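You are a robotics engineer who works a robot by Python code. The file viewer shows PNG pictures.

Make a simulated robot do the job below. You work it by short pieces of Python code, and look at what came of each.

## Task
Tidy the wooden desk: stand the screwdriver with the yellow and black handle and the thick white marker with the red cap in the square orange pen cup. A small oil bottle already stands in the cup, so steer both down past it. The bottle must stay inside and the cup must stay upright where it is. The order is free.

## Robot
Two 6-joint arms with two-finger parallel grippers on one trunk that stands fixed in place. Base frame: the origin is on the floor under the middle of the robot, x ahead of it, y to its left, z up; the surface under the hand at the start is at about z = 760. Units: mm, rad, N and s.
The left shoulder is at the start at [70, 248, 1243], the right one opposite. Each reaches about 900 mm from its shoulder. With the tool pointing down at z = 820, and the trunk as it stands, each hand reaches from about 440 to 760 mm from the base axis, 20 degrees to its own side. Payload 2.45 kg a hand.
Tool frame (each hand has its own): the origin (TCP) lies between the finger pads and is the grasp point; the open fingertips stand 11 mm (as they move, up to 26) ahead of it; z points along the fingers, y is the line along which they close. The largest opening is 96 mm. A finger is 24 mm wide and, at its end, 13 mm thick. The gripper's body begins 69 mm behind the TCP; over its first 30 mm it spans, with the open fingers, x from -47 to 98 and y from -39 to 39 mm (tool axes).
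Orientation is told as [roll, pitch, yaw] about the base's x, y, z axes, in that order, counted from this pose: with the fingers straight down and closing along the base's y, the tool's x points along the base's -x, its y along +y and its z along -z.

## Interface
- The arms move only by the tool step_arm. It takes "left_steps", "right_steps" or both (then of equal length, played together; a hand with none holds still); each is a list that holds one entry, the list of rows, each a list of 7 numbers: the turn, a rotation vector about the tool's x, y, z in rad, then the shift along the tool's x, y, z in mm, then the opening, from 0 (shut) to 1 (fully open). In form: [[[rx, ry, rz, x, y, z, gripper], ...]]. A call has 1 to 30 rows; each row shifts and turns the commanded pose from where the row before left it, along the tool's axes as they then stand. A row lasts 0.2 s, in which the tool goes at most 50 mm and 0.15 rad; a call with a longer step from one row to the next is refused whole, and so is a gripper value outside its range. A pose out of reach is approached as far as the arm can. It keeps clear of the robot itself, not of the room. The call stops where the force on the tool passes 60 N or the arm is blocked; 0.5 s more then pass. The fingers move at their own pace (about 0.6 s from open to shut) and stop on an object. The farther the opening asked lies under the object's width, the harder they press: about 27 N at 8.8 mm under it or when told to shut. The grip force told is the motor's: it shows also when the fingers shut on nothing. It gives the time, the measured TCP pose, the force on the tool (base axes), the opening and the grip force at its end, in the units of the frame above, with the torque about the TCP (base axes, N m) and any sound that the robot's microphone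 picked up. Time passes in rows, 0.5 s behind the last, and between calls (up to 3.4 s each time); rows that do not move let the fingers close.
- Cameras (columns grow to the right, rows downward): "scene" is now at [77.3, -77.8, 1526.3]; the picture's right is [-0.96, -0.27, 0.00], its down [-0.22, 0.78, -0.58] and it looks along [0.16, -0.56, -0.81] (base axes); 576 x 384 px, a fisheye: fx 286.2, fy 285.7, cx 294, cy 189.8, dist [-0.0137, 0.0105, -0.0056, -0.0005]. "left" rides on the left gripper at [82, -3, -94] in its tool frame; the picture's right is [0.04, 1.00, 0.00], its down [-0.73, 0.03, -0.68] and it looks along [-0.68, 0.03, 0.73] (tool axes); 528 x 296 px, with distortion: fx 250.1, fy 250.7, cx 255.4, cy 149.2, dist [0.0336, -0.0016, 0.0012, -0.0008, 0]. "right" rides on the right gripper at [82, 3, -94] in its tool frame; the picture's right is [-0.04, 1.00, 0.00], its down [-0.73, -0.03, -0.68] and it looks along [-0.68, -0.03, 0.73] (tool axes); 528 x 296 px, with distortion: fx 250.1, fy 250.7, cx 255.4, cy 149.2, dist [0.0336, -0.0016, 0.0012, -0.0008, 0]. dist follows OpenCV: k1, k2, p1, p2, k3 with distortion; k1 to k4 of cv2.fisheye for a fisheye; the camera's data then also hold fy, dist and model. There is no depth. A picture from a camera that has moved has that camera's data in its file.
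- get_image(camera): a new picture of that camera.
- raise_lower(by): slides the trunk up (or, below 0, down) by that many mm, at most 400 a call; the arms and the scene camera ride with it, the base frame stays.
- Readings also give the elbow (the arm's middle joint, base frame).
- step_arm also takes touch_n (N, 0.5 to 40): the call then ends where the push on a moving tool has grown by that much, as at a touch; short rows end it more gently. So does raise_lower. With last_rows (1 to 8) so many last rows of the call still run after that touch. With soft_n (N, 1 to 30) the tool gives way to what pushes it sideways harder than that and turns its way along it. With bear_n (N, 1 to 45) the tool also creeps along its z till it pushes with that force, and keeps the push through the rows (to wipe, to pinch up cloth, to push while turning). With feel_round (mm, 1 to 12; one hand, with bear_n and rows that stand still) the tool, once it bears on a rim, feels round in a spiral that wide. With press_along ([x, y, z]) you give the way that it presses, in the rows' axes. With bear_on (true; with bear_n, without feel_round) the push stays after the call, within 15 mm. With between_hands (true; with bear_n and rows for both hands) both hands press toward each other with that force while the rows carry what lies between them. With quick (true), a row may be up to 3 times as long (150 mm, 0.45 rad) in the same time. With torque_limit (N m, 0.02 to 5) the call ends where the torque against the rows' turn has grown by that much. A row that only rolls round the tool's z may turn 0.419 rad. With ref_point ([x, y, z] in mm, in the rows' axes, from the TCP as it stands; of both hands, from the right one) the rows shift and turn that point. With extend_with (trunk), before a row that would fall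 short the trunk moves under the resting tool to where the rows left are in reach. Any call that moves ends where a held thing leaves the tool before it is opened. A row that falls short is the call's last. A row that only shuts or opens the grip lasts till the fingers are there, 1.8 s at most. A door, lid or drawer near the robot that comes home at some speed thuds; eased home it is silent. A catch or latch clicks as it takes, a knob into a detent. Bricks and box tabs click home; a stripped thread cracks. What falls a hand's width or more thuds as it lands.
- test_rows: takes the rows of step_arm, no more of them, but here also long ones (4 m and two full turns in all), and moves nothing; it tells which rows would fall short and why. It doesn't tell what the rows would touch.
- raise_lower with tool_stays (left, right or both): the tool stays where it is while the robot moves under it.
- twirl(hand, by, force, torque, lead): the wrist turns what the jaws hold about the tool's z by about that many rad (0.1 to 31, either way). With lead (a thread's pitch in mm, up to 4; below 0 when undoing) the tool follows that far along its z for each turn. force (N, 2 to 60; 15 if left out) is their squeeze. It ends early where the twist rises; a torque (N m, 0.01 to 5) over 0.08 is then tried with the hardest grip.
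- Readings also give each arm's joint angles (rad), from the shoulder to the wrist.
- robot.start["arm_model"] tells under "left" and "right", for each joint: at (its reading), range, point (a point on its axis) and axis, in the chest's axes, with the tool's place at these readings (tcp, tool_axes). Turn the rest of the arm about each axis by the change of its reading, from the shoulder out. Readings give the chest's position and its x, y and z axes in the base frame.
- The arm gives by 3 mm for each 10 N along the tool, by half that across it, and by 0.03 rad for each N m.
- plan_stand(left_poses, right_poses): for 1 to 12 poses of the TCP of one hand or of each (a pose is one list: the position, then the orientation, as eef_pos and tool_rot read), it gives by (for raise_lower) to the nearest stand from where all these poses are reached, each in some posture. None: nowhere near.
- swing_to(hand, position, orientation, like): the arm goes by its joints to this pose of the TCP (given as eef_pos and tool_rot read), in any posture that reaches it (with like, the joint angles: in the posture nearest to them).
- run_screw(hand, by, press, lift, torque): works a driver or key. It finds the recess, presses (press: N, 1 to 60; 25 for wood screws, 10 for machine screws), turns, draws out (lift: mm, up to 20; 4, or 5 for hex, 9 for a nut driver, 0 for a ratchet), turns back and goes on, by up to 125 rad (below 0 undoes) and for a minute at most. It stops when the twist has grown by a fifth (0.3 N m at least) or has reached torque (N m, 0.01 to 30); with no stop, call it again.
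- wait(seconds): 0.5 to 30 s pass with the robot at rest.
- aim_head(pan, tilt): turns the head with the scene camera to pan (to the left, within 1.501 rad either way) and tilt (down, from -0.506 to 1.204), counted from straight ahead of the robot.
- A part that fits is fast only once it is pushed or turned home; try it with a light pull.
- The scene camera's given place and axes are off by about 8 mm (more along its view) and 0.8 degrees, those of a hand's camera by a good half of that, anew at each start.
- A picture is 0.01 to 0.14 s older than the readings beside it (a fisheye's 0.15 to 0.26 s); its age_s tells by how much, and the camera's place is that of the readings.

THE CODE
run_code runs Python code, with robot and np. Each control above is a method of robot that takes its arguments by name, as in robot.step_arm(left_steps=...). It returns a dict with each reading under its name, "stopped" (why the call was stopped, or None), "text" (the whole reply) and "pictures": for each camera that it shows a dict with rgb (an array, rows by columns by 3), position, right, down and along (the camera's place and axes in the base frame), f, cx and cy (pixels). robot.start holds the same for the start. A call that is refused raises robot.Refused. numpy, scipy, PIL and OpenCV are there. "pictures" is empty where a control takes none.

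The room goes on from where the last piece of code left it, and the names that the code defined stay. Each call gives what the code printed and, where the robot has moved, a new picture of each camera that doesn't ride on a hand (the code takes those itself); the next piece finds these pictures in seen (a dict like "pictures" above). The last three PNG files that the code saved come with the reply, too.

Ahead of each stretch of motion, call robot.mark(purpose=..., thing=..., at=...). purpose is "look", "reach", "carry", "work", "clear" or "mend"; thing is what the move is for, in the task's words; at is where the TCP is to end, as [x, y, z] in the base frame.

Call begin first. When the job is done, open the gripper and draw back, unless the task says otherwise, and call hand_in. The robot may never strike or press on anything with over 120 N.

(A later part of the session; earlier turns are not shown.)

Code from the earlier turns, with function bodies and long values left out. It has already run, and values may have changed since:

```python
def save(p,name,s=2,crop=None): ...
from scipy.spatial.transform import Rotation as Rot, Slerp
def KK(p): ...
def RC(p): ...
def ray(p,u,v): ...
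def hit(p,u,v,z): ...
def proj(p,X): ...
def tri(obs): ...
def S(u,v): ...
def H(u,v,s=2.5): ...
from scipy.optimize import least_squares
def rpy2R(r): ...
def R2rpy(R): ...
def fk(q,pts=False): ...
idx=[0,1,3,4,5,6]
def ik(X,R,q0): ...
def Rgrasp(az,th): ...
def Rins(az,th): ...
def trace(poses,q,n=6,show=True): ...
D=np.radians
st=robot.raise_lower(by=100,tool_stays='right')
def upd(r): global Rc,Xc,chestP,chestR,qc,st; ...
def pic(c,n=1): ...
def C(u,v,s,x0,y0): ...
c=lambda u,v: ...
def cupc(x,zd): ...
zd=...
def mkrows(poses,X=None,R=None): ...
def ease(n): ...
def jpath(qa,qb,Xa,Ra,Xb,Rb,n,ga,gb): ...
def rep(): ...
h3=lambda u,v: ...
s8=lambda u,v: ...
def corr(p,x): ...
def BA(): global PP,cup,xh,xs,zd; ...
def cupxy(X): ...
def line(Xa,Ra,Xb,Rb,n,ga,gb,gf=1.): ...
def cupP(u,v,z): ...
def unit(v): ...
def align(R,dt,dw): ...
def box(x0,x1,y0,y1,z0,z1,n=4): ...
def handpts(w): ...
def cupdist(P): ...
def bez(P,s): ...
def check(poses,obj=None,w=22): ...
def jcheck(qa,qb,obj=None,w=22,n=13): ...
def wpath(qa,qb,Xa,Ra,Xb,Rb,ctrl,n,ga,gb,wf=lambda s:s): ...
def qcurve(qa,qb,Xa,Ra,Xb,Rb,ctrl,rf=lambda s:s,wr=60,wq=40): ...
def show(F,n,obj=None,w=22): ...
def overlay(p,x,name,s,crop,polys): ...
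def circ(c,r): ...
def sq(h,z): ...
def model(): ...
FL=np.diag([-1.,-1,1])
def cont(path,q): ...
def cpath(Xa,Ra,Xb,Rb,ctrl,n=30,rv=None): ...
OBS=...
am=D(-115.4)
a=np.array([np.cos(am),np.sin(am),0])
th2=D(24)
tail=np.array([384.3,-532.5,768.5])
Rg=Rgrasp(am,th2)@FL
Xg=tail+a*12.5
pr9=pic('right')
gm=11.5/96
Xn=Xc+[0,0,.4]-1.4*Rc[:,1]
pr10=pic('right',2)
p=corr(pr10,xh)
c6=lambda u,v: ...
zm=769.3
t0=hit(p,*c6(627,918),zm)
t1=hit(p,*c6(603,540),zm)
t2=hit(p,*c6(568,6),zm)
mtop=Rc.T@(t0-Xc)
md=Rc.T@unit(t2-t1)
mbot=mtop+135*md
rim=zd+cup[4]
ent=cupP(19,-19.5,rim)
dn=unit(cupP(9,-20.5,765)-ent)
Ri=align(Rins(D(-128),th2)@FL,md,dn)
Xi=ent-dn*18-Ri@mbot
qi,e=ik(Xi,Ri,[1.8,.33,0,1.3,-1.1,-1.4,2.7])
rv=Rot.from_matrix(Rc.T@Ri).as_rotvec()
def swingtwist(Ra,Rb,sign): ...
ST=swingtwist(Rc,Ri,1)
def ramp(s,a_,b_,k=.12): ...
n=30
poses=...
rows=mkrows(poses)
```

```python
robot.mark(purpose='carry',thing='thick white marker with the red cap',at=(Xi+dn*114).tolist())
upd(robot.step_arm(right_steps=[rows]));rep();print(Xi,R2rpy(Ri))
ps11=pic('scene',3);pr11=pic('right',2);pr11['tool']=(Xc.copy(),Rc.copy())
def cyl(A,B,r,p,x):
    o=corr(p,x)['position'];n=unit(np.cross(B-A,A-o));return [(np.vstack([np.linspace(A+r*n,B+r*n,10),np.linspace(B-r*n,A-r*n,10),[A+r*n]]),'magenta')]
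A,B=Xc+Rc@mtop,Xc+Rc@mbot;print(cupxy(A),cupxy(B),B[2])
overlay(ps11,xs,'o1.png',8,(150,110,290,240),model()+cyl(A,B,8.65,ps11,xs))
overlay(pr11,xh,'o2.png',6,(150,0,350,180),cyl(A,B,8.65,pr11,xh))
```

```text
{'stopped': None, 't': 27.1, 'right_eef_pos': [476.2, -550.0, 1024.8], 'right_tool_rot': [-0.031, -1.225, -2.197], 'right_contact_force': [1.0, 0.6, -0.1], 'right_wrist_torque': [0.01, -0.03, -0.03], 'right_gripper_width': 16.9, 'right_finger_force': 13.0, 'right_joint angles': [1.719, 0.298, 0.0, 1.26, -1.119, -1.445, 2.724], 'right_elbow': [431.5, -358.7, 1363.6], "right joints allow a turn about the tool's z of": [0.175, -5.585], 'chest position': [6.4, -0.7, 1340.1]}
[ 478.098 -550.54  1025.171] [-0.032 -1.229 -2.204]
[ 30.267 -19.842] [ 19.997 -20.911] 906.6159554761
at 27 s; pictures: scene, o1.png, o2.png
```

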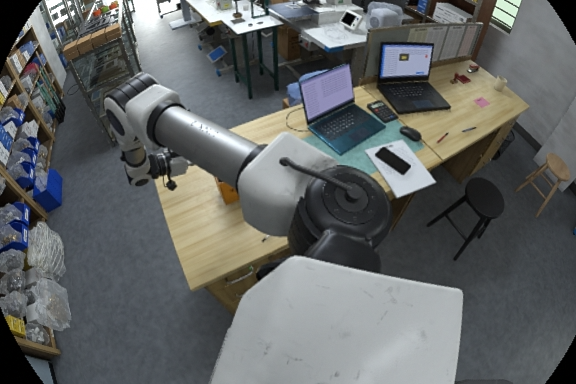

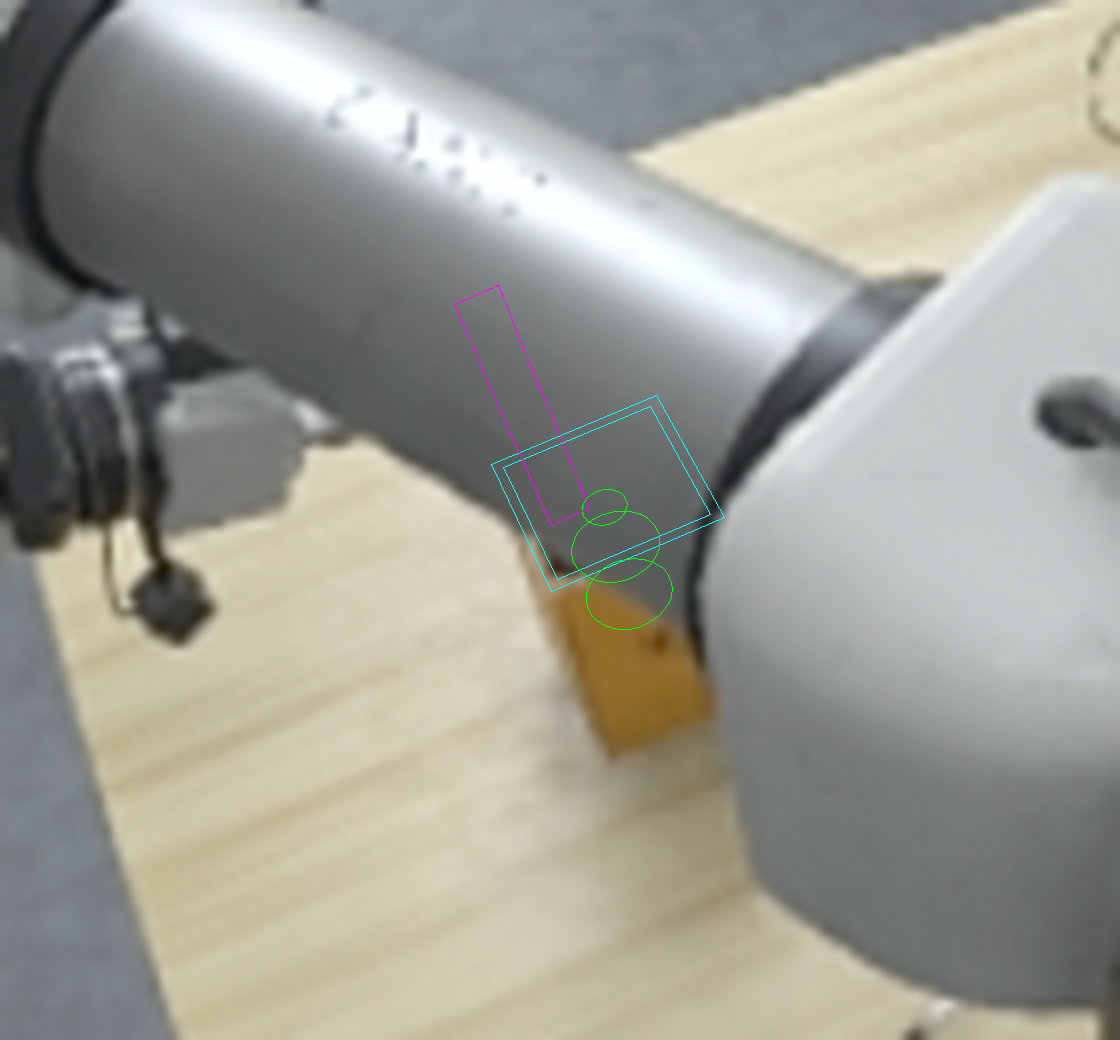

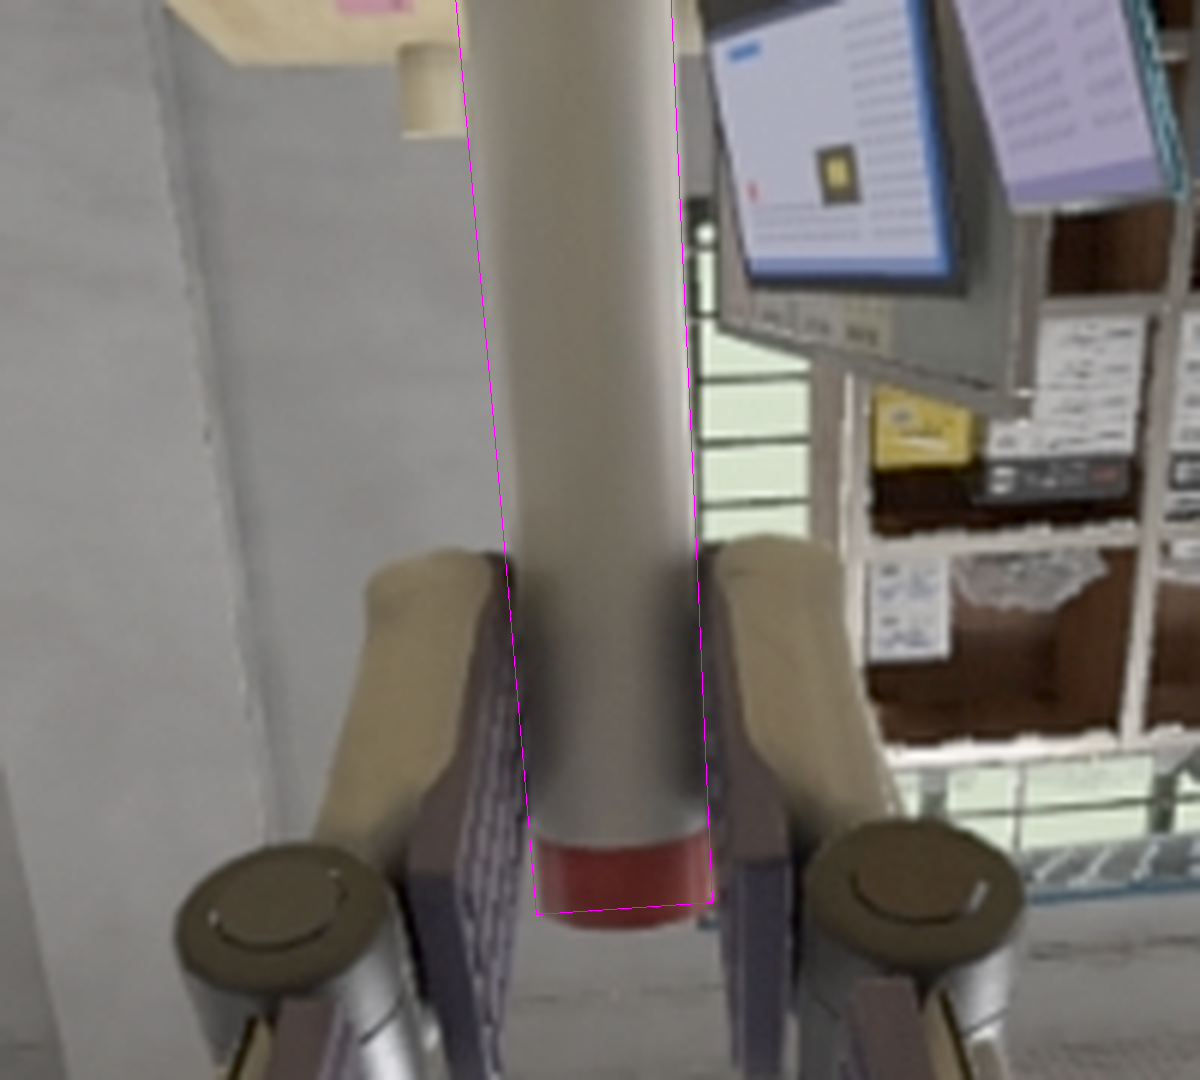

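```python
ent=cupP(18,-18.8,rim);dn=unit(cupP(8,-20,765)-ent)
Ri=align(Rins(D(-128),th2)@FL,md,dn)
Xe=ent-Ri@mbot
fl=(handpts(17)[:128]@Ri.T)[:,2].min();dep=(Xe[2]+fl-rim-2.0)/-dn[2];print('depth',dep)
robot.mark(purpose='carry',thing='thick white marker with the red cap',at=(Xe+dn*dep).tolist())
poses=[(Xe+dn*d,Ri,gm) for d in np.linspace(-13,70,18)]
upd(robot.step_arm(right_steps=[mkrows(poses)],touch_n=2.5));rep()
ps12=pic('scene',3);pr12=pic('right',2);pr12['tool']=(Xc.copy(),Rc.copy())
A,B=Xc+Rc@mtop,Xc+Rc@mbot;print(cupxy(A),cupxy(B),B[2])
overlay(ps12,xs,'o1.png',8,(150,110,290,240),model()+cyl(A,B,8.65,ps12,xs))
overlay(pr12,xh,'o2.png',3,(0,0,528,296),model()[:2]+cyl(A,B,8.65,pr12,xh))
```

```text
depth 96.10207059463664
{'stopped': None, 't': 31.1, 'right_eef_pos': [473.4, -558.4, 935.5], 'right_tool_rot': [-0.051, -1.231, -2.188], 'right_contact_force': [0.1, -0.3, -0.9], 'right_wrist_torque': [0.01, -0.01, 0.02], 'right_gripper_width': 16.9, 'right_finger_force': 12.9, 'right_joint angles': [1.456, 0.274, 0.0, 0.977, -1.051, -1.419, 2.67], 'right_elbow': [427.3, -350.1, 1270.1], "right joints allow a turn about the tool's z of": [0.349, -5.585], 'chest position': [6.4, -0.8, 1340.1]}
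[ 22.454 -15.917] [ 11.25  -17.847] 817.5089197487162
at 31 s; pictures: scene, o1.png, o2.png
```

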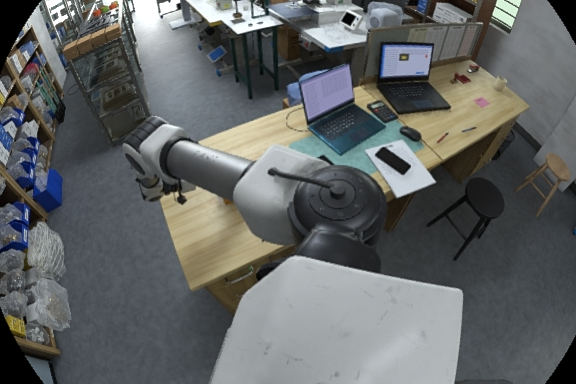

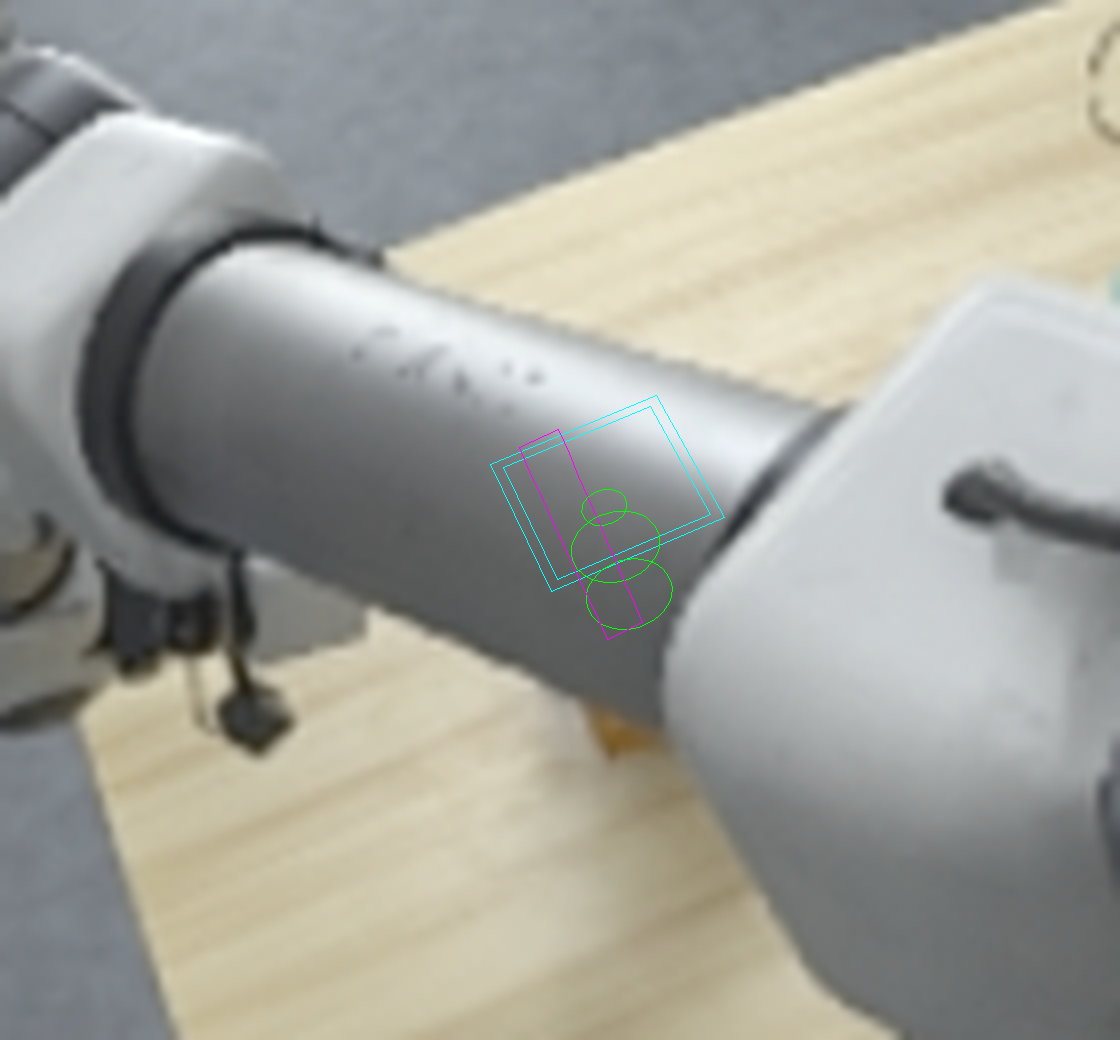

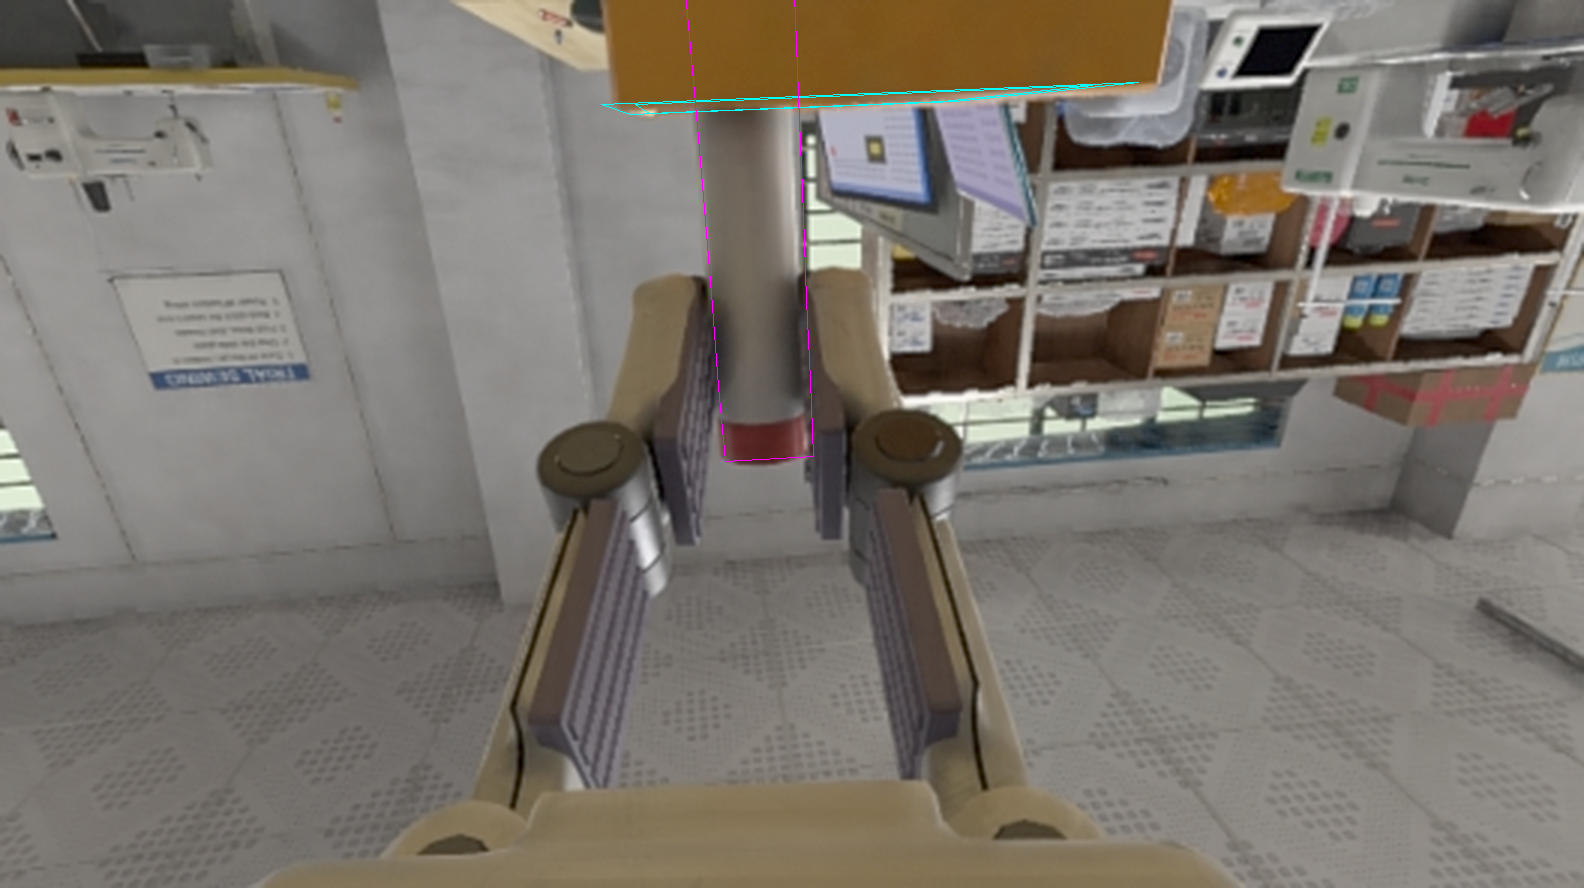

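```python
Xr=Xc+[0,0,-23.0]-1.0*np.array([np.cos(cup[2]),np.sin(cup[2]),0])
robot.mark(purpose='carry',thing='thick white marker with the red cap',at=Xr.tolist())
upd(robot.step_arm(right_steps=[mkrows(line(Xc,Rc,Xr,Rc,6,gm,gm))],touch_n=2.5));rep()
pr13=pic('right');save(pr13,'r13.png',2.5)
assert st['stopped'] is None or Xc[2]<917
robot.mark(purpose='clear',thing='thick white marker with the red cap',at=Xc.tolist())
upd(robot.step_arm(right_steps=[[[0,0,0,0,0,0,g/96] for g in(15,18.2,23,32,32)]]));rep()
pr14=pic('right');save(pr14,'r.png',2.5)
```

```text
{'stopped': None, 't': 32.8, 'right_eef_pos': [472.7, -556.2, 913.7], 'right_tool_rot': [-0.051, -1.231, -2.188], 'right_contact_force': [0.0, 0.2, 0.7], 'right_wrist_torque': [-0.03, -0.02, -0.02], 'right_gripper_width': 16.9, 'right_finger_force': 12.5, 'right_joint angles': [1.381, 0.264, 0.0, 0.881, -1.026, -1.422, 2.644], 'right_elbow': [421.5, -347.3, 1242.4], "right joints allow a turn about the tool's z of": [0.349, -5.585], 'chest position': [6.4, -0.7, 1340.1]}
{'stopped': None, 't': 34.5, 'right_eef_pos': [472.4, -556.1, 913.3], 'right_tool_rot': [-0.055, -1.232, -2.183], 'right_contact_force': [0.3, 0.2, 0.9], 'right_mean force': [-0.13, -0.08, -0.3], 'right_wrist_torque': [-0.01, -0.01, -0.07], 'right_gripper_width': 31.9, 'right_finger_force': 0.1, 'right_joint angles': [1.377, 0.262, 0.0, 0.878, -1.025, -1.426, 2.641], 'right_elbow': [421.6, -347.2, 1240.3], "right joints allow a turn about the tool's z of": [0.349, -5.585], 'chest position': [6.3, -0.7, 1340.1]}
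at 35 s; pictures: scene, r13.png, r.png
```

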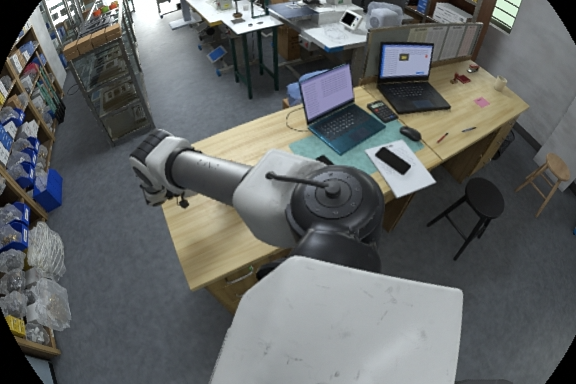

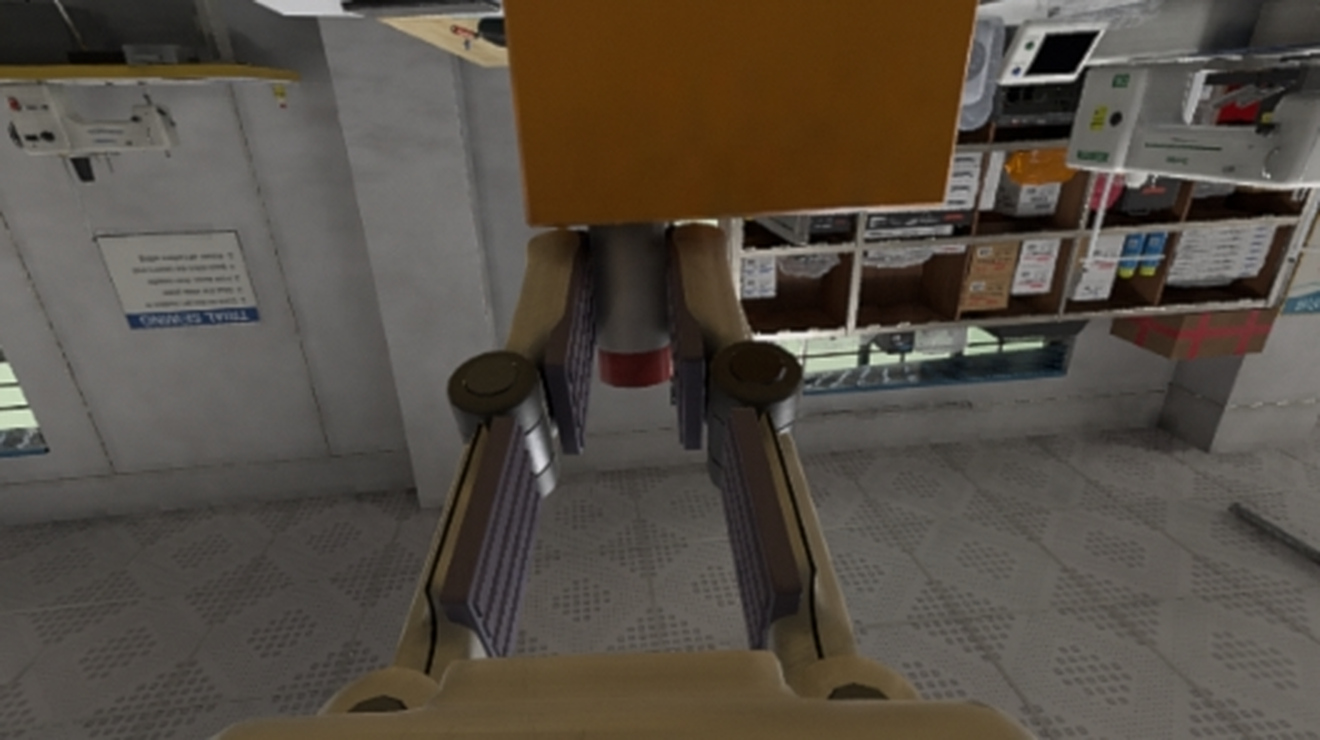

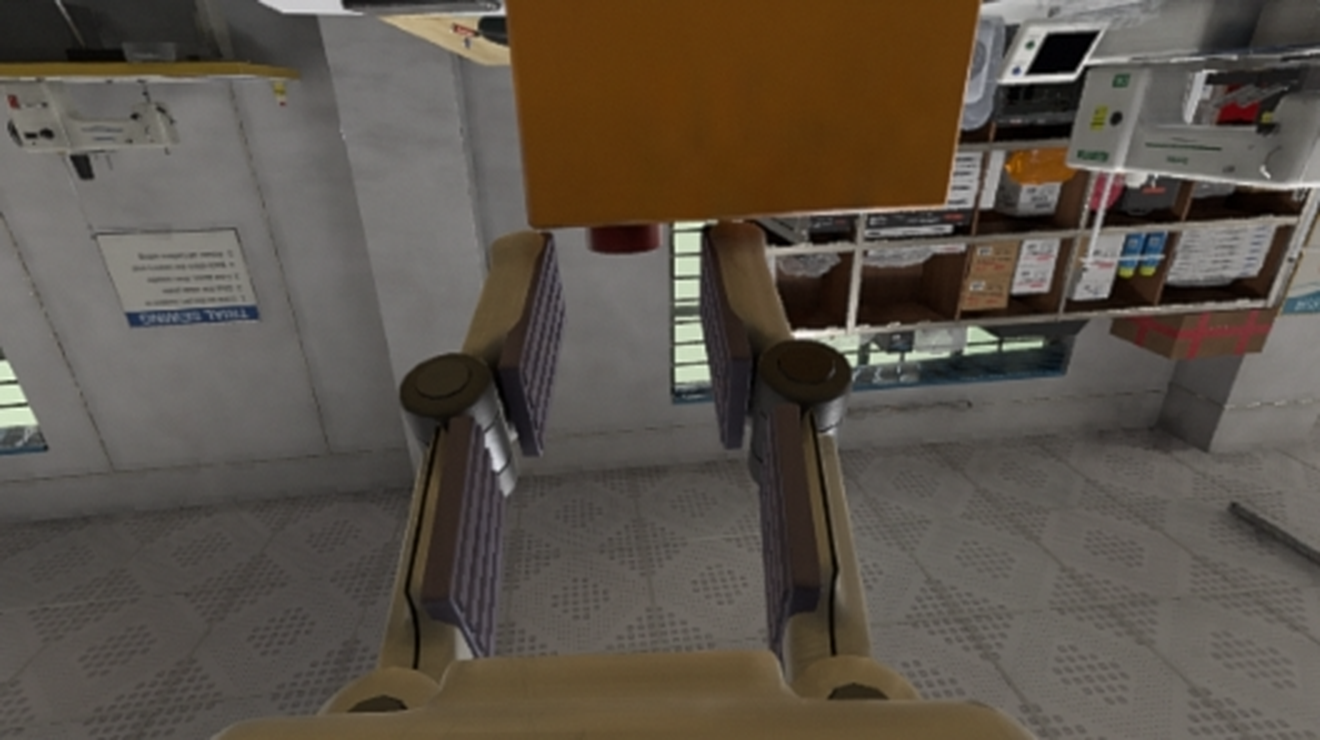

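```python
h25=lambda u,v:H(u,v,2.5)
OBS+=[(pr12,(1,-1,1),h3(617,112)),(pr12,(1,1,1),h3(1161,85)),(pr14,(1,-1,1),h25(528,229)),(pr14,(1,1,1),h25(950,203)),(pr9,(-1,-1,0),h3(494,177)),(pr9,(1,-1,0),h3(433,539)),(pr9,'tip',h3(1385,587))]
BA();rim=zd+cup[4];bt=PP['bt'];print('bottle',cupxy(bt),rim)
tip=PP['tip'];asd=D(62.9);a=np.array([np.cos(asd),np.sin(asd),0])
th3=D(20);Rg=Rgrasp(asd,th3)
for d,z in [(165,792),(160,820),(155,830),(150,840)]:
    X=tip-a*d;X[2]=z;print(X,ik(X,Rg,[1.3,1.07,0,1.35,-2.04,.65,-.16]))
Xp=tip-a*157;Xp[2]=830;qp,e=ik(Xp,Rg,[1.3,1.07,0,1.35,-2.04,.65,-.16])
for off in [[0,25,45],[-25,55,50]]:
    X1=Xc+off;q1,e=ik(X1,Rc,qc);print(off);jcheck(q1,qp,w=48)
```

```text
hand [-0.077 -0.224  0.809] [2.116 1.945 0.905] scene [-0.053  0.55   0.218] [-3.855 -2.449  9.231]
cup [ 459.223 -601.811    0.782   78.772  130.653] [0.269 0.466 0.004 0.298 0.502] zd 758.8034511989109 0.5182369141080687 [11.837 11.326]
{'dc': array([ 452.096, -215.419,  758.788]), 'df': array([ 883.278, -650.833,  758.798]), 'me': array([ 409.334, -349.733,  769.032]), 'mc': array([ 333.962, -459.327,  767.443]), 'tip': array([ 285.226, -446.379,  766.217]), 'bt': array([ 468.722, -611.697,  862.37 ]), 'tail': array([ 385.084, -533.648,  775.219])}
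rms 0.909054904307005 max 3.183927146484128 53
bottle [-0.226 13.707] 889.4568832720527
[ 210.061 -593.264  792.   ] (array([ 1.444,  1.218,  0.   ,  1.478, -2.218,  0.473, -0.1  ]), np.float64(1.672837190256791e-11))
[ 212.339 -588.813  820.   ] (array([ 1.793,  1.487,  0.   ,  1.575, -3.235,  0.311,  0.685]), np.float64(2.8622755992469574e-10))
[ 214.617 -584.362  830.   ] (array([ 1.911,  1.57 ,  0.   ,  1.584, -3.652,  0.357,  1.038]), np.float64(0.03453815578847672))
[ 216.895 -579.911  840.   ] (array([ 1.933,  1.57 ,  0.   ,  1.586, -3.7  ,  0.384,  1.091]), np.float64(0.07529337994853123))
[0, 25, 45]
[ 472. -531.  958.] hand z 882 cup 48 
[ 481. -600.  959.] hand z 885 cup 46 
[ 485. -658.  957.] hand z 888 cup 20 
[ 484. -704.  952.] hand z 891 cup 4 
[ 478. -737.  942.] hand z 895 cup 5 
[ 465. -757.  928.] hand z 887 cup 10 
[ 446. -763.  911.] hand z 868 cup 37 
[ 421. -756.  891.] hand z 849 cup 42 
[ 389. -737.  872.] hand z 832 cup 52 
[ 352. -708.  855.] hand z 818 cup 63 
[ 310. -671.  841.] hand z 808 cup 90 
[ 264. -630.  831.] hand z 800 cup 103 
[ 216. -587.  824.] hand z 795 cup 133 
[-25, 55, 50]
[ 447. -501.  963.] hand z 887 cup 54 
[ 461. -565.  957.] hand z 887 cup 41 
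[ 470. -619.  949.] hand z 889 cup 32 
[ 473. -662.  940.] hand z 891 cup 12 
[ 471. -694.  928.] hand z 890 cup 2 
[ 462. -714.  915.] hand z 874 cup 3 
[ 446. -722.  899.] hand z 858 cup 5 
[ 424. -718.  884.] hand z 843 cup 11 
[ 394. -704.  868.] hand z 830 cup 26 
[ 357. -682.  854.] hand z 818 cup 50 
[ 314. -654.  842.] hand z 809 cup 81 
[ 267. -621.  832.] hand z 802 cup 99 
[ 216. -587.  824.] hand z 795 cup 133
at 35 s; pictures: none, as the robot has not moved
```

```python
for d,z,t_ in [(130,860,-30),(140,850,-25),(150,840,-20),(155,825,-10),(160,810,0),(163,800,8),(165,792,0),(165,792,8),(165,792,15),(165,792,20)]:
    X=tip-a*d;X[2]=z;q,e=ik(X,Rgrasp(asd,D(t_)),[1.5,.9,0,1.7,-2.,-.1+D(t_+10),-.1]);print(d,z,t_,q[idx].round(2),round(e,4))
```

```text
130 860 -30 [ 1.71  0.95  2.   -2.32 -0.82  0.36] 0.0
140 850 -25 [ 1.73  1.06  1.97 -2.37 -0.75  0.29] 0.0
150 840 -20 [ 1.75  1.15  1.93 -2.4  -0.66  0.2 ] 0.0
155 825 -10 [ 1.78  1.28  1.86 -2.38 -0.47  0.03] 0.0
160 810 0 [ 1.74  1.33  1.75 -2.26 -0.21 -0.15] 0.0
163 800 8 [ 1.64  1.3   1.64 -2.55  0.06  0.16] 0.0
165 792 0 [ 1.58  1.2   1.69  0.1   0.11 -2.4 ] 0.0
165 792 8 [ 1.57  1.24  1.62 -2.01  0.12 -0.33] 0.0
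165 792 15 [ 1.51  1.24  1.54 -2.23  0.31 -0.11] 0.0
165 792 20 [ 1.44  1.22  1.48 -2.22  0.47 -0.1 ] 0.0
at 35 s; pictures: none, as the robot has not moved
```

```python
for t_ in [22,28,34]:
  for d,z in [(165,792),(160,812),(152,825),(140,835)]:
    X=tip-a*d;X[2]=z;q,e=ik(X,Rgrasp(asd,D(t_))@FL,[1.4,1.15,0,1.45,.9,-.5,-.1]);print(d,z,t_,q[idx].round(2),round(e,4))
def qopt(qa,qb,Xa,Ra,Xb,Rb,ctrl,obj=None,w=45,clr=30):
    Fa,Fb=fk(qa),fk(qb)
    da=Xa-Fa[0];db=Xb-Fb[0];ra=Rot.from_matrix(Ra@Fa[1].T).as_rotvec();rb=Rot.from_matrix(Rb@Fb[1].T).as_rotvec();m=3
    HP=handpts(w) if obj is None else np.vstack([handpts(w),obj])
    def Q(x):
        L=[qa+(qb-qa)*k/(m+1) for k in range(m+2)]
        for k in range(m): L[k+1][idx]+=x[6*k:6*k+6]
        return L
    def pose(L,s):
        q=bez(L,s);X,R=fk(q);return X+da*(1-s)+db*s,(Rot.from_rotvec(ra*(1-s)+rb*s)*Rot.from_matrix(R)).as_matrix(),q
    def f(x):
        L=Q(x);r=[];Rp=Ra
        for s in np.linspace(0,1,15)[1:]:
            X,R,q=pose(L,s);P=X+HP@R.T;k=min(1,s*6,(1-s)*6)
            r+=list(.6*(X-bez([Xa,*ctrl,Xb],s)))+list(250*Rot.from_matrix(R@Rp.T).as_rotvec())+[600*max(0,q[5]+.4),600*max(0,q[1]-1.3),4*max(0,clr*k-cupdist(P)),4*max(0,760+20*k-P[:,2].min())];Rp=R
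        return np.r_[r,x*8]
    L=Q(least_squares(f,np.zeros(6*m),max_nfev=30).x)
    return lambda s:pose(L,s)
th3=D(28);Rg=Rgrasp(asd,th3)@FL
Xp=tip-a*148;Xp[2]=826;qp,e=ik(Xp,Rg,[1.4,1.15,0,1.45,.9,-.5,-.1]);print(qp,e)
F=qopt(qc,qp,Xc,Rc,Xp,Rg,[Xc+[-20,45,70],Xp+[70,75,75]])
show(F,22,w=48)
poses=[(*F(s)[:2],min(.5,.333+s*.5)) for s in ease(24)]
rows=mkrows(poses);print(np.linalg.norm(np.array(rows)[:,:3],axis=1).round(2),np.linalg.norm(np.array(rows)[:,3:6],axis=1).max())
print(robot.test_rows(right_steps=[rows])['text'])
```

```text
165 792 22 [ 1.41  1.21  1.45  0.94 -0.54 -0.1 ] 0.0
160 812 22 [ 1.61  1.35  1.53  0.56 -0.41  0.15] 0.0
152 825 22 [ 1.9   1.57  1.58 -0.39 -0.36  0.92] 0.0029
140 835 22 [ 1.93  1.57  1.61 -0.49 -0.37  1.02] 0.0412
165 792 28 [ 1.31  1.16  1.36  0.99 -0.74 -0.1 ] 0.0
160 812 28 [ 1.48  1.28  1.44  0.76 -0.62  0.01] 0.0
152 825 28 [ 1.64  1.39  1.5   0.47 -0.52  0.21] 0.0
140 835 28 [ 1.89  1.57  1.56 -0.16 -0.45  0.71] 0.0082
165 792 34 [ 1.19  1.11  1.26  1.06 -0.95 -0.1 ] 0.0
160 812 34 [ 1.34  1.21  1.35  0.9  -0.85 -0.05] 0.0
152 825 34 [ 1.47  1.29  1.42  0.74 -0.75  0.03] 0.0
140 835 34 [ 1.62  1.38  1.48  0.54 -0.65  0.15] 0.0
[ 1.664  1.402  0.     1.519  0.43  -0.5    0.238] 5.590481019661311e-15
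[ 474. -550.  918.] [ 1.43  0.26  0.95 -1.01 -1.38  2.65] hand z 847 cup 6 
[ 473. -545.  923.] [ 1.49  0.27  1.03 -1.01 -1.32  2.66] hand z 860 cup 10 
[ 470. -540.  931.] [ 1.55  0.29  1.13 -1.01 -1.26  2.67] hand z 876 cup 16 
[ 463. -536.  938.] [ 1.62  0.31  1.24 -1.02 -1.19  2.69] hand z 891 cup 22 
[ 453. -534.  945.] [ 1.69  0.34  1.34 -1.03 -1.11  2.7 ] hand z 906 cup 27 
[ 440. -533.  950.] [ 1.76  0.39  1.44 -1.06 -1.04  2.71] hand z 919 cup 30 
[ 425. -532.  951.] [ 1.82  0.45  1.53 -1.09 -0.96  2.71] hand z 919 cup 30 
[ 408. -531.  948.] [ 1.86  0.51  1.61 -1.12 -0.88  2.7 ] hand z 915 cup 29 
[ 393. -528.  942.] [ 1.9   0.59  1.67 -1.15 -0.81  2.67] hand z 907 cup 33 
[ 378. -526.  933.] [ 1.92  0.67  1.71 -1.16 -0.74  2.61] hand z 897 cup 40 
[ 364. -523.  921.] [ 1.94  0.76  1.73 -1.15 -0.67  2.51] hand z 885 cup 44 
[ 350. -523.  908.] [ 1.94  0.84  1.74 -1.11 -0.6   2.39] hand z 872 cup 41 
[ 337. -524.  895.] [ 1.93  0.93  1.73 -1.03 -0.54  2.23] hand z 859 cup 43 
[ 323. -529.  881.] [ 1.91  1.01  1.7  -0.93 -0.5   2.04] hand z 846 cup 46 
[ 308. -535.  868.] [ 1.88  1.08  1.67 -0.79 -0.46  1.82] hand z 832 cup 52 
[ 291. -543.  856.] [ 1.85  1.15  1.64 -0.62 -0.43  1.58] hand z 820 cup 61 
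[ 274. -551.  846.] [ 1.82  1.21  1.61 -0.44 -0.42  1.32] hand z 811 cup 72 
[ 258. -558.  838.] [ 1.78  1.26  1.58 -0.24 -0.43  1.07] hand z 803 cup 88 
[ 244. -564.  833.] [ 1.75  1.31  1.56 -0.05 -0.44  0.82] hand z 799 cup 105 
[ 232. -569.  829.] [ 1.72  1.35  1.54  0.13 -0.46  0.6 ] hand z 797 cup 117 
[ 224. -574.  827.] [ 1.69  1.38  1.53  0.3  -0.48  0.4 ] hand z 796 cup 126 
[ 218. -578.  826.] [ 1.66  1.4   1.52  0.43 -0.5   0.24] hand z 797 cup 133 
[0.05 0.05 0.06 0.06 0.07 0.07 0.08 0.09 0.09 0.1  0.11 0.11 0.11 0.1  0.09 0.08 0.08 0.07 0.07 0.06 0.06 0.06 0.06 0.05] 19.78488476037941
every row is in reach
at 35 s; pictures: scene
```

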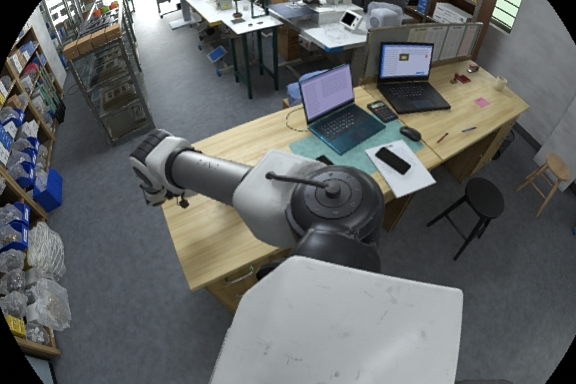

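```python
th3=D(32);Rg=Rgrasp(asd,th3)@FL
Xp=tip-a*150;Xp[2]=831;qp,e=ik(Xp,Rg,[1.4,1.15,0,1.45,.9,-.5,-.1]);print(qp,e)
F=qopt(qc,qp,Xc,Rc,Xp,Rg,[Xc+[-10,35,90],Xp+[70,75,85]])
poses=[(F(s)[0]+[0,0,5*(1-s)**4],F(s)[1],min(.52,.333+s*.5)) for s in ease(21)]
def segdist(P,A,B):
    d=B-A;t=np.clip((P-A)@d/(d@d),0,1);return np.linalg.norm(P-A-np.outer(t,d),axis=1).min()
hA=tip-a*110;hB=tip-a*225;hA[2]=hB[2]=776
gaps=np.array([[segdist(X+handpts(g*96)@R.T,hA,hB)-17,segdist(X+handpts(g*96)@R.T,cupP(24,-19,800),cupP(24,-19,893))-9,cupdist(X+handpts(g*96)@R.T)] for X,R,g in poses]);print(gaps.T.round())
rows=mkrows(poses);mx=np.linalg.norm(np.array(rows)[:,:3],axis=1).max();print(mx)
t=robot.test_rows(right_steps=[rows])['text'];print(t);assert t.startswith('every') and gaps.min()>5 and mx<.15
robot.mark(purpose='reach',thing='screwdriver with the yellow and black handle',at=[210,-593,792])
upd(robot.step_arm(right_steps=[rows]));rep()
ps15=pic('scene',3);pr15=pic('right',2);pr15['tool']=(Xc.copy(),Rc.copy())
overlay(ps15,xs,'o1.png',12,(195,145,275,225),model()[:3]);save(pr15,'r.png',3)
```

```text
[ 1.607  1.378  0.     1.471  0.532 -0.628  0.158] 6.470990347662621e-12
[[222. 225. 226. 225. 222. 215. 205. 193. 180. 164. 146. 126. 105.  83.  62.  43.  30.  23.  20.  20.  19.]
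 [  5.   8.  13.  18.  22.  25.  30.  37.  47.  51.  54.  60.  67.  77.  93. 109. 125. 141. 159. 175. 186.]
 [ 10.  14.  20.  26.  33.  36.  37.  35.  37.  42.  48.  41.  41.  47.  55.  67.  84. 102. 115. 126. 134.]]
0.12866070620242379
every row is in reach
{'stopped': None, 't': 39.9, 'right_eef_pos': [216.4, -580.1, 831.5], 'right_tool_rot': [0.004, 0.556, -2.049], 'right_contact_force': [-0.2, 0.2, -0.3], 'right_wrist_torque': [0.01, -0.01, -0.01], 'right_gripper_width': 51.8, 'right_finger_force': 0.0, 'right_joint angles': [1.63, 1.403, 0.0, 1.485, 0.503, -0.606, 0.173], 'right_elbow': [135.7, -621.2, 1313.8], "right joints allow a turn about the tool's z of": [2.793, -3.142], 'chest position': [4.3, -3.4, 1341.7]}
at 40 s; pictures: scene, o1.png, r.png
```

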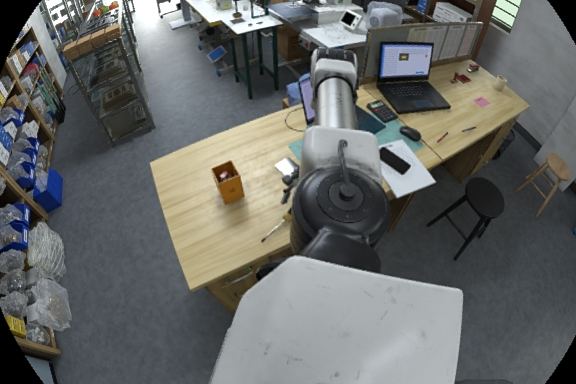

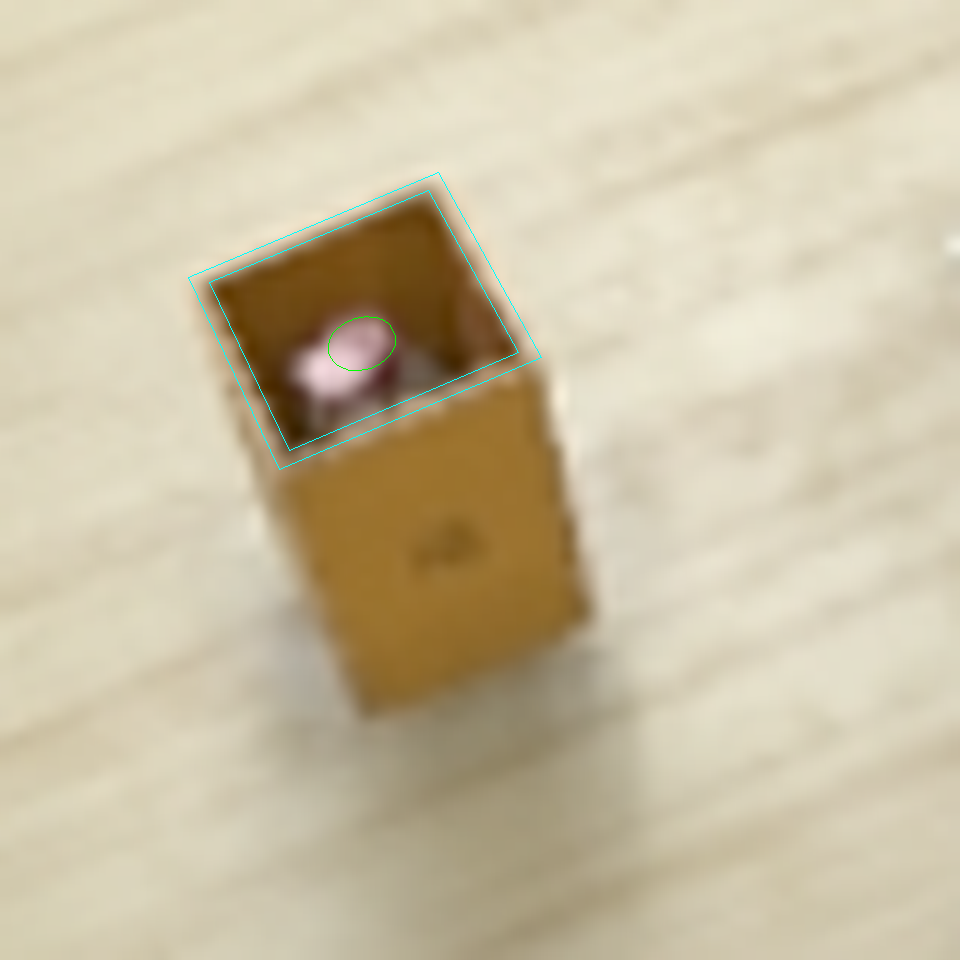

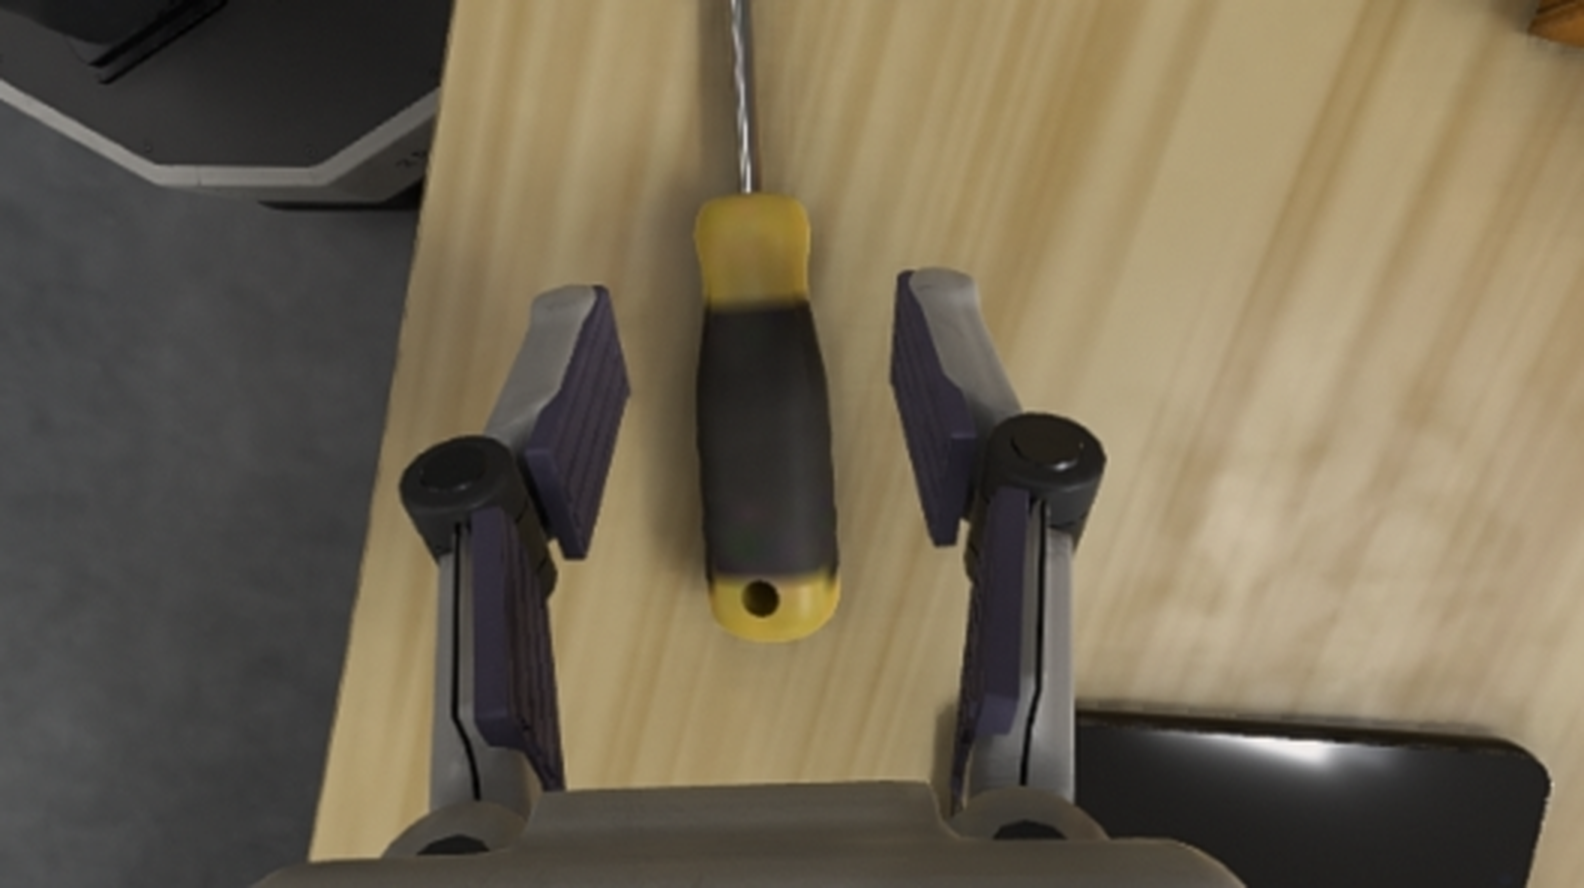

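```python
p=corr(pr15,xh);zh=776;nl=np.array([-a[1],a[0],0])
for L,R_ in[((697,232),(810,228)),((704,305),(809,300)),((697,400),(829,394)),((701,480),(834,474)),((707,570),(839,564)),((750,194),(750,194)),((775,642),(775,642)),((729,5),(750,4))]:
    A,B=hit(p,*h3(*L),zh),hit(p,*h3(*R_),zh);M=(A+B)/2;print(M,'d',round((tip-M)@a,1),'lat',round((M-tip)@nl,1),'w',round(np.linalg.norm(A-B),1))
print(cupxy(hit(corr(ps15,xs),*C(325,370,12,195,145),897)))
p=corr(pr14,xh);X_,e=tri([(p,*h25(624,248)),(corr(ps15,xs),*C(325,370,12,195,145))]);print(X_,e,cupxy(X_))
save(ps15,'s.png',16,(205,155,250,210))
```

```text
[ 232.748 -551.516  776.   ] d 117.5 lat -1.2 w 25.8
[ 225.119 -565.762  776.   ] d 133.7 lat -0.9 w 24.4
[ 215.247 -585.486  776.   ] d 155.7 lat -1.1 w 31.5
[ 206.309 -602.83   776.   ] d 175.2 lat -1.0 w 32.3
[ 195.921 -623.238  776.   ] d 198.1 lat -1.1 w 32.8
[ 236.058 -544.42   776.   ] d 109.7 lat -0.9 w 0.0
[ 186.384 -640.631  776.   ] d 218.0 lat -0.5 w 0.0
[ 253.782 -510.197  776.   ] d 71.1 lat -1.1 w 4.5
[ 16.693 -19.402]
[ 456.68  -575.121  899.266] [0.461 0.461] [ 17.002 -20.731]
at 40 s; pictures: s.png
```

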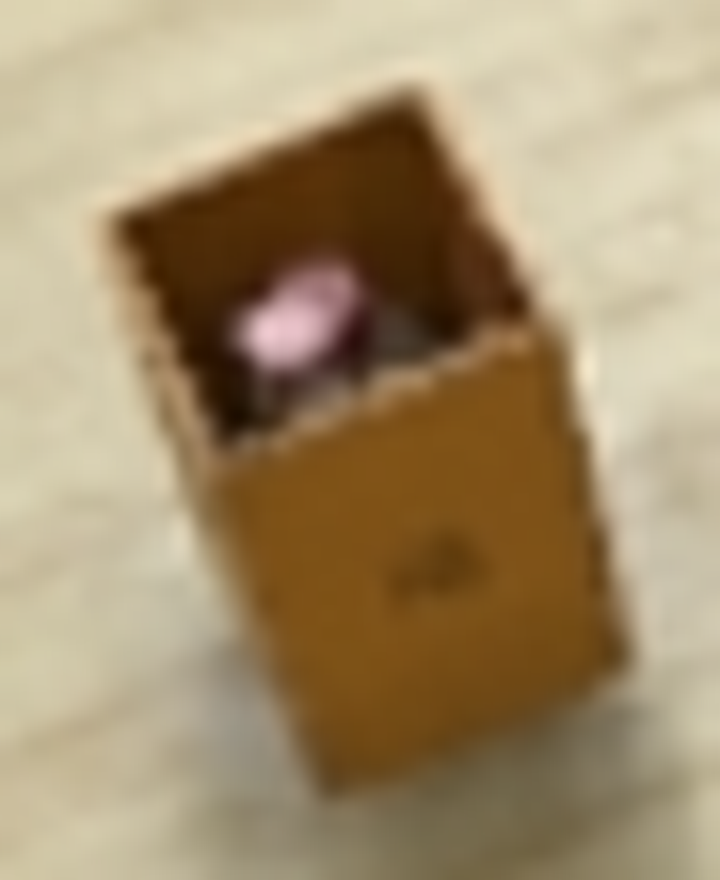

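```python
th3=D(31);Rg=Rgrasp(asd,th3)@FL
Xg=tip-a*178-1.0*nl;Xg[2]=790
robot.mark(purpose='reach',thing='screwdriver with the yellow and black handle',at=Xg.tolist())
rows=mkrows(line(Xc,Rc,Xg,Rg,6,.54,.48))
t=robot.test_rows(right_steps=[rows])['text'];print(t);assert t.startswith('every')
upd(robot.step_arm(right_steps=[rows],touch_n=4));rep();print(Xg)
pr16=pic('right');pr16['tool']=(Xc.copy(),Rc.copy());save(pr16,'r.png',3)
```

```text
every row is in reach
{'stopped': None, 't': 42.3, 'right_eef_pos': [204.4, -605.8, 789.8], 'right_tool_rot': [0.007, 0.548, -2.04], 'right_contact_force': [0.3, 0.0, 0.5], 'right_wrist_torque': [-0.03, 0.02, -0.02], 'right_gripper_width': 44.9, 'right_finger_force': 0.0, 'right_joint angles': [1.204, 1.133, 0.0, 1.271, 1.045, -0.899, -0.11], 'right_elbow': [206.9, -589.1, 1257.8], "right joints allow a turn about the tool's z of": [2.967, -2.793], 'chest position': [4.4, -3.5, 1341.7]}
[ 205.03  -605.292  790.   ]
at 42 s; pictures: scene, r.png
```

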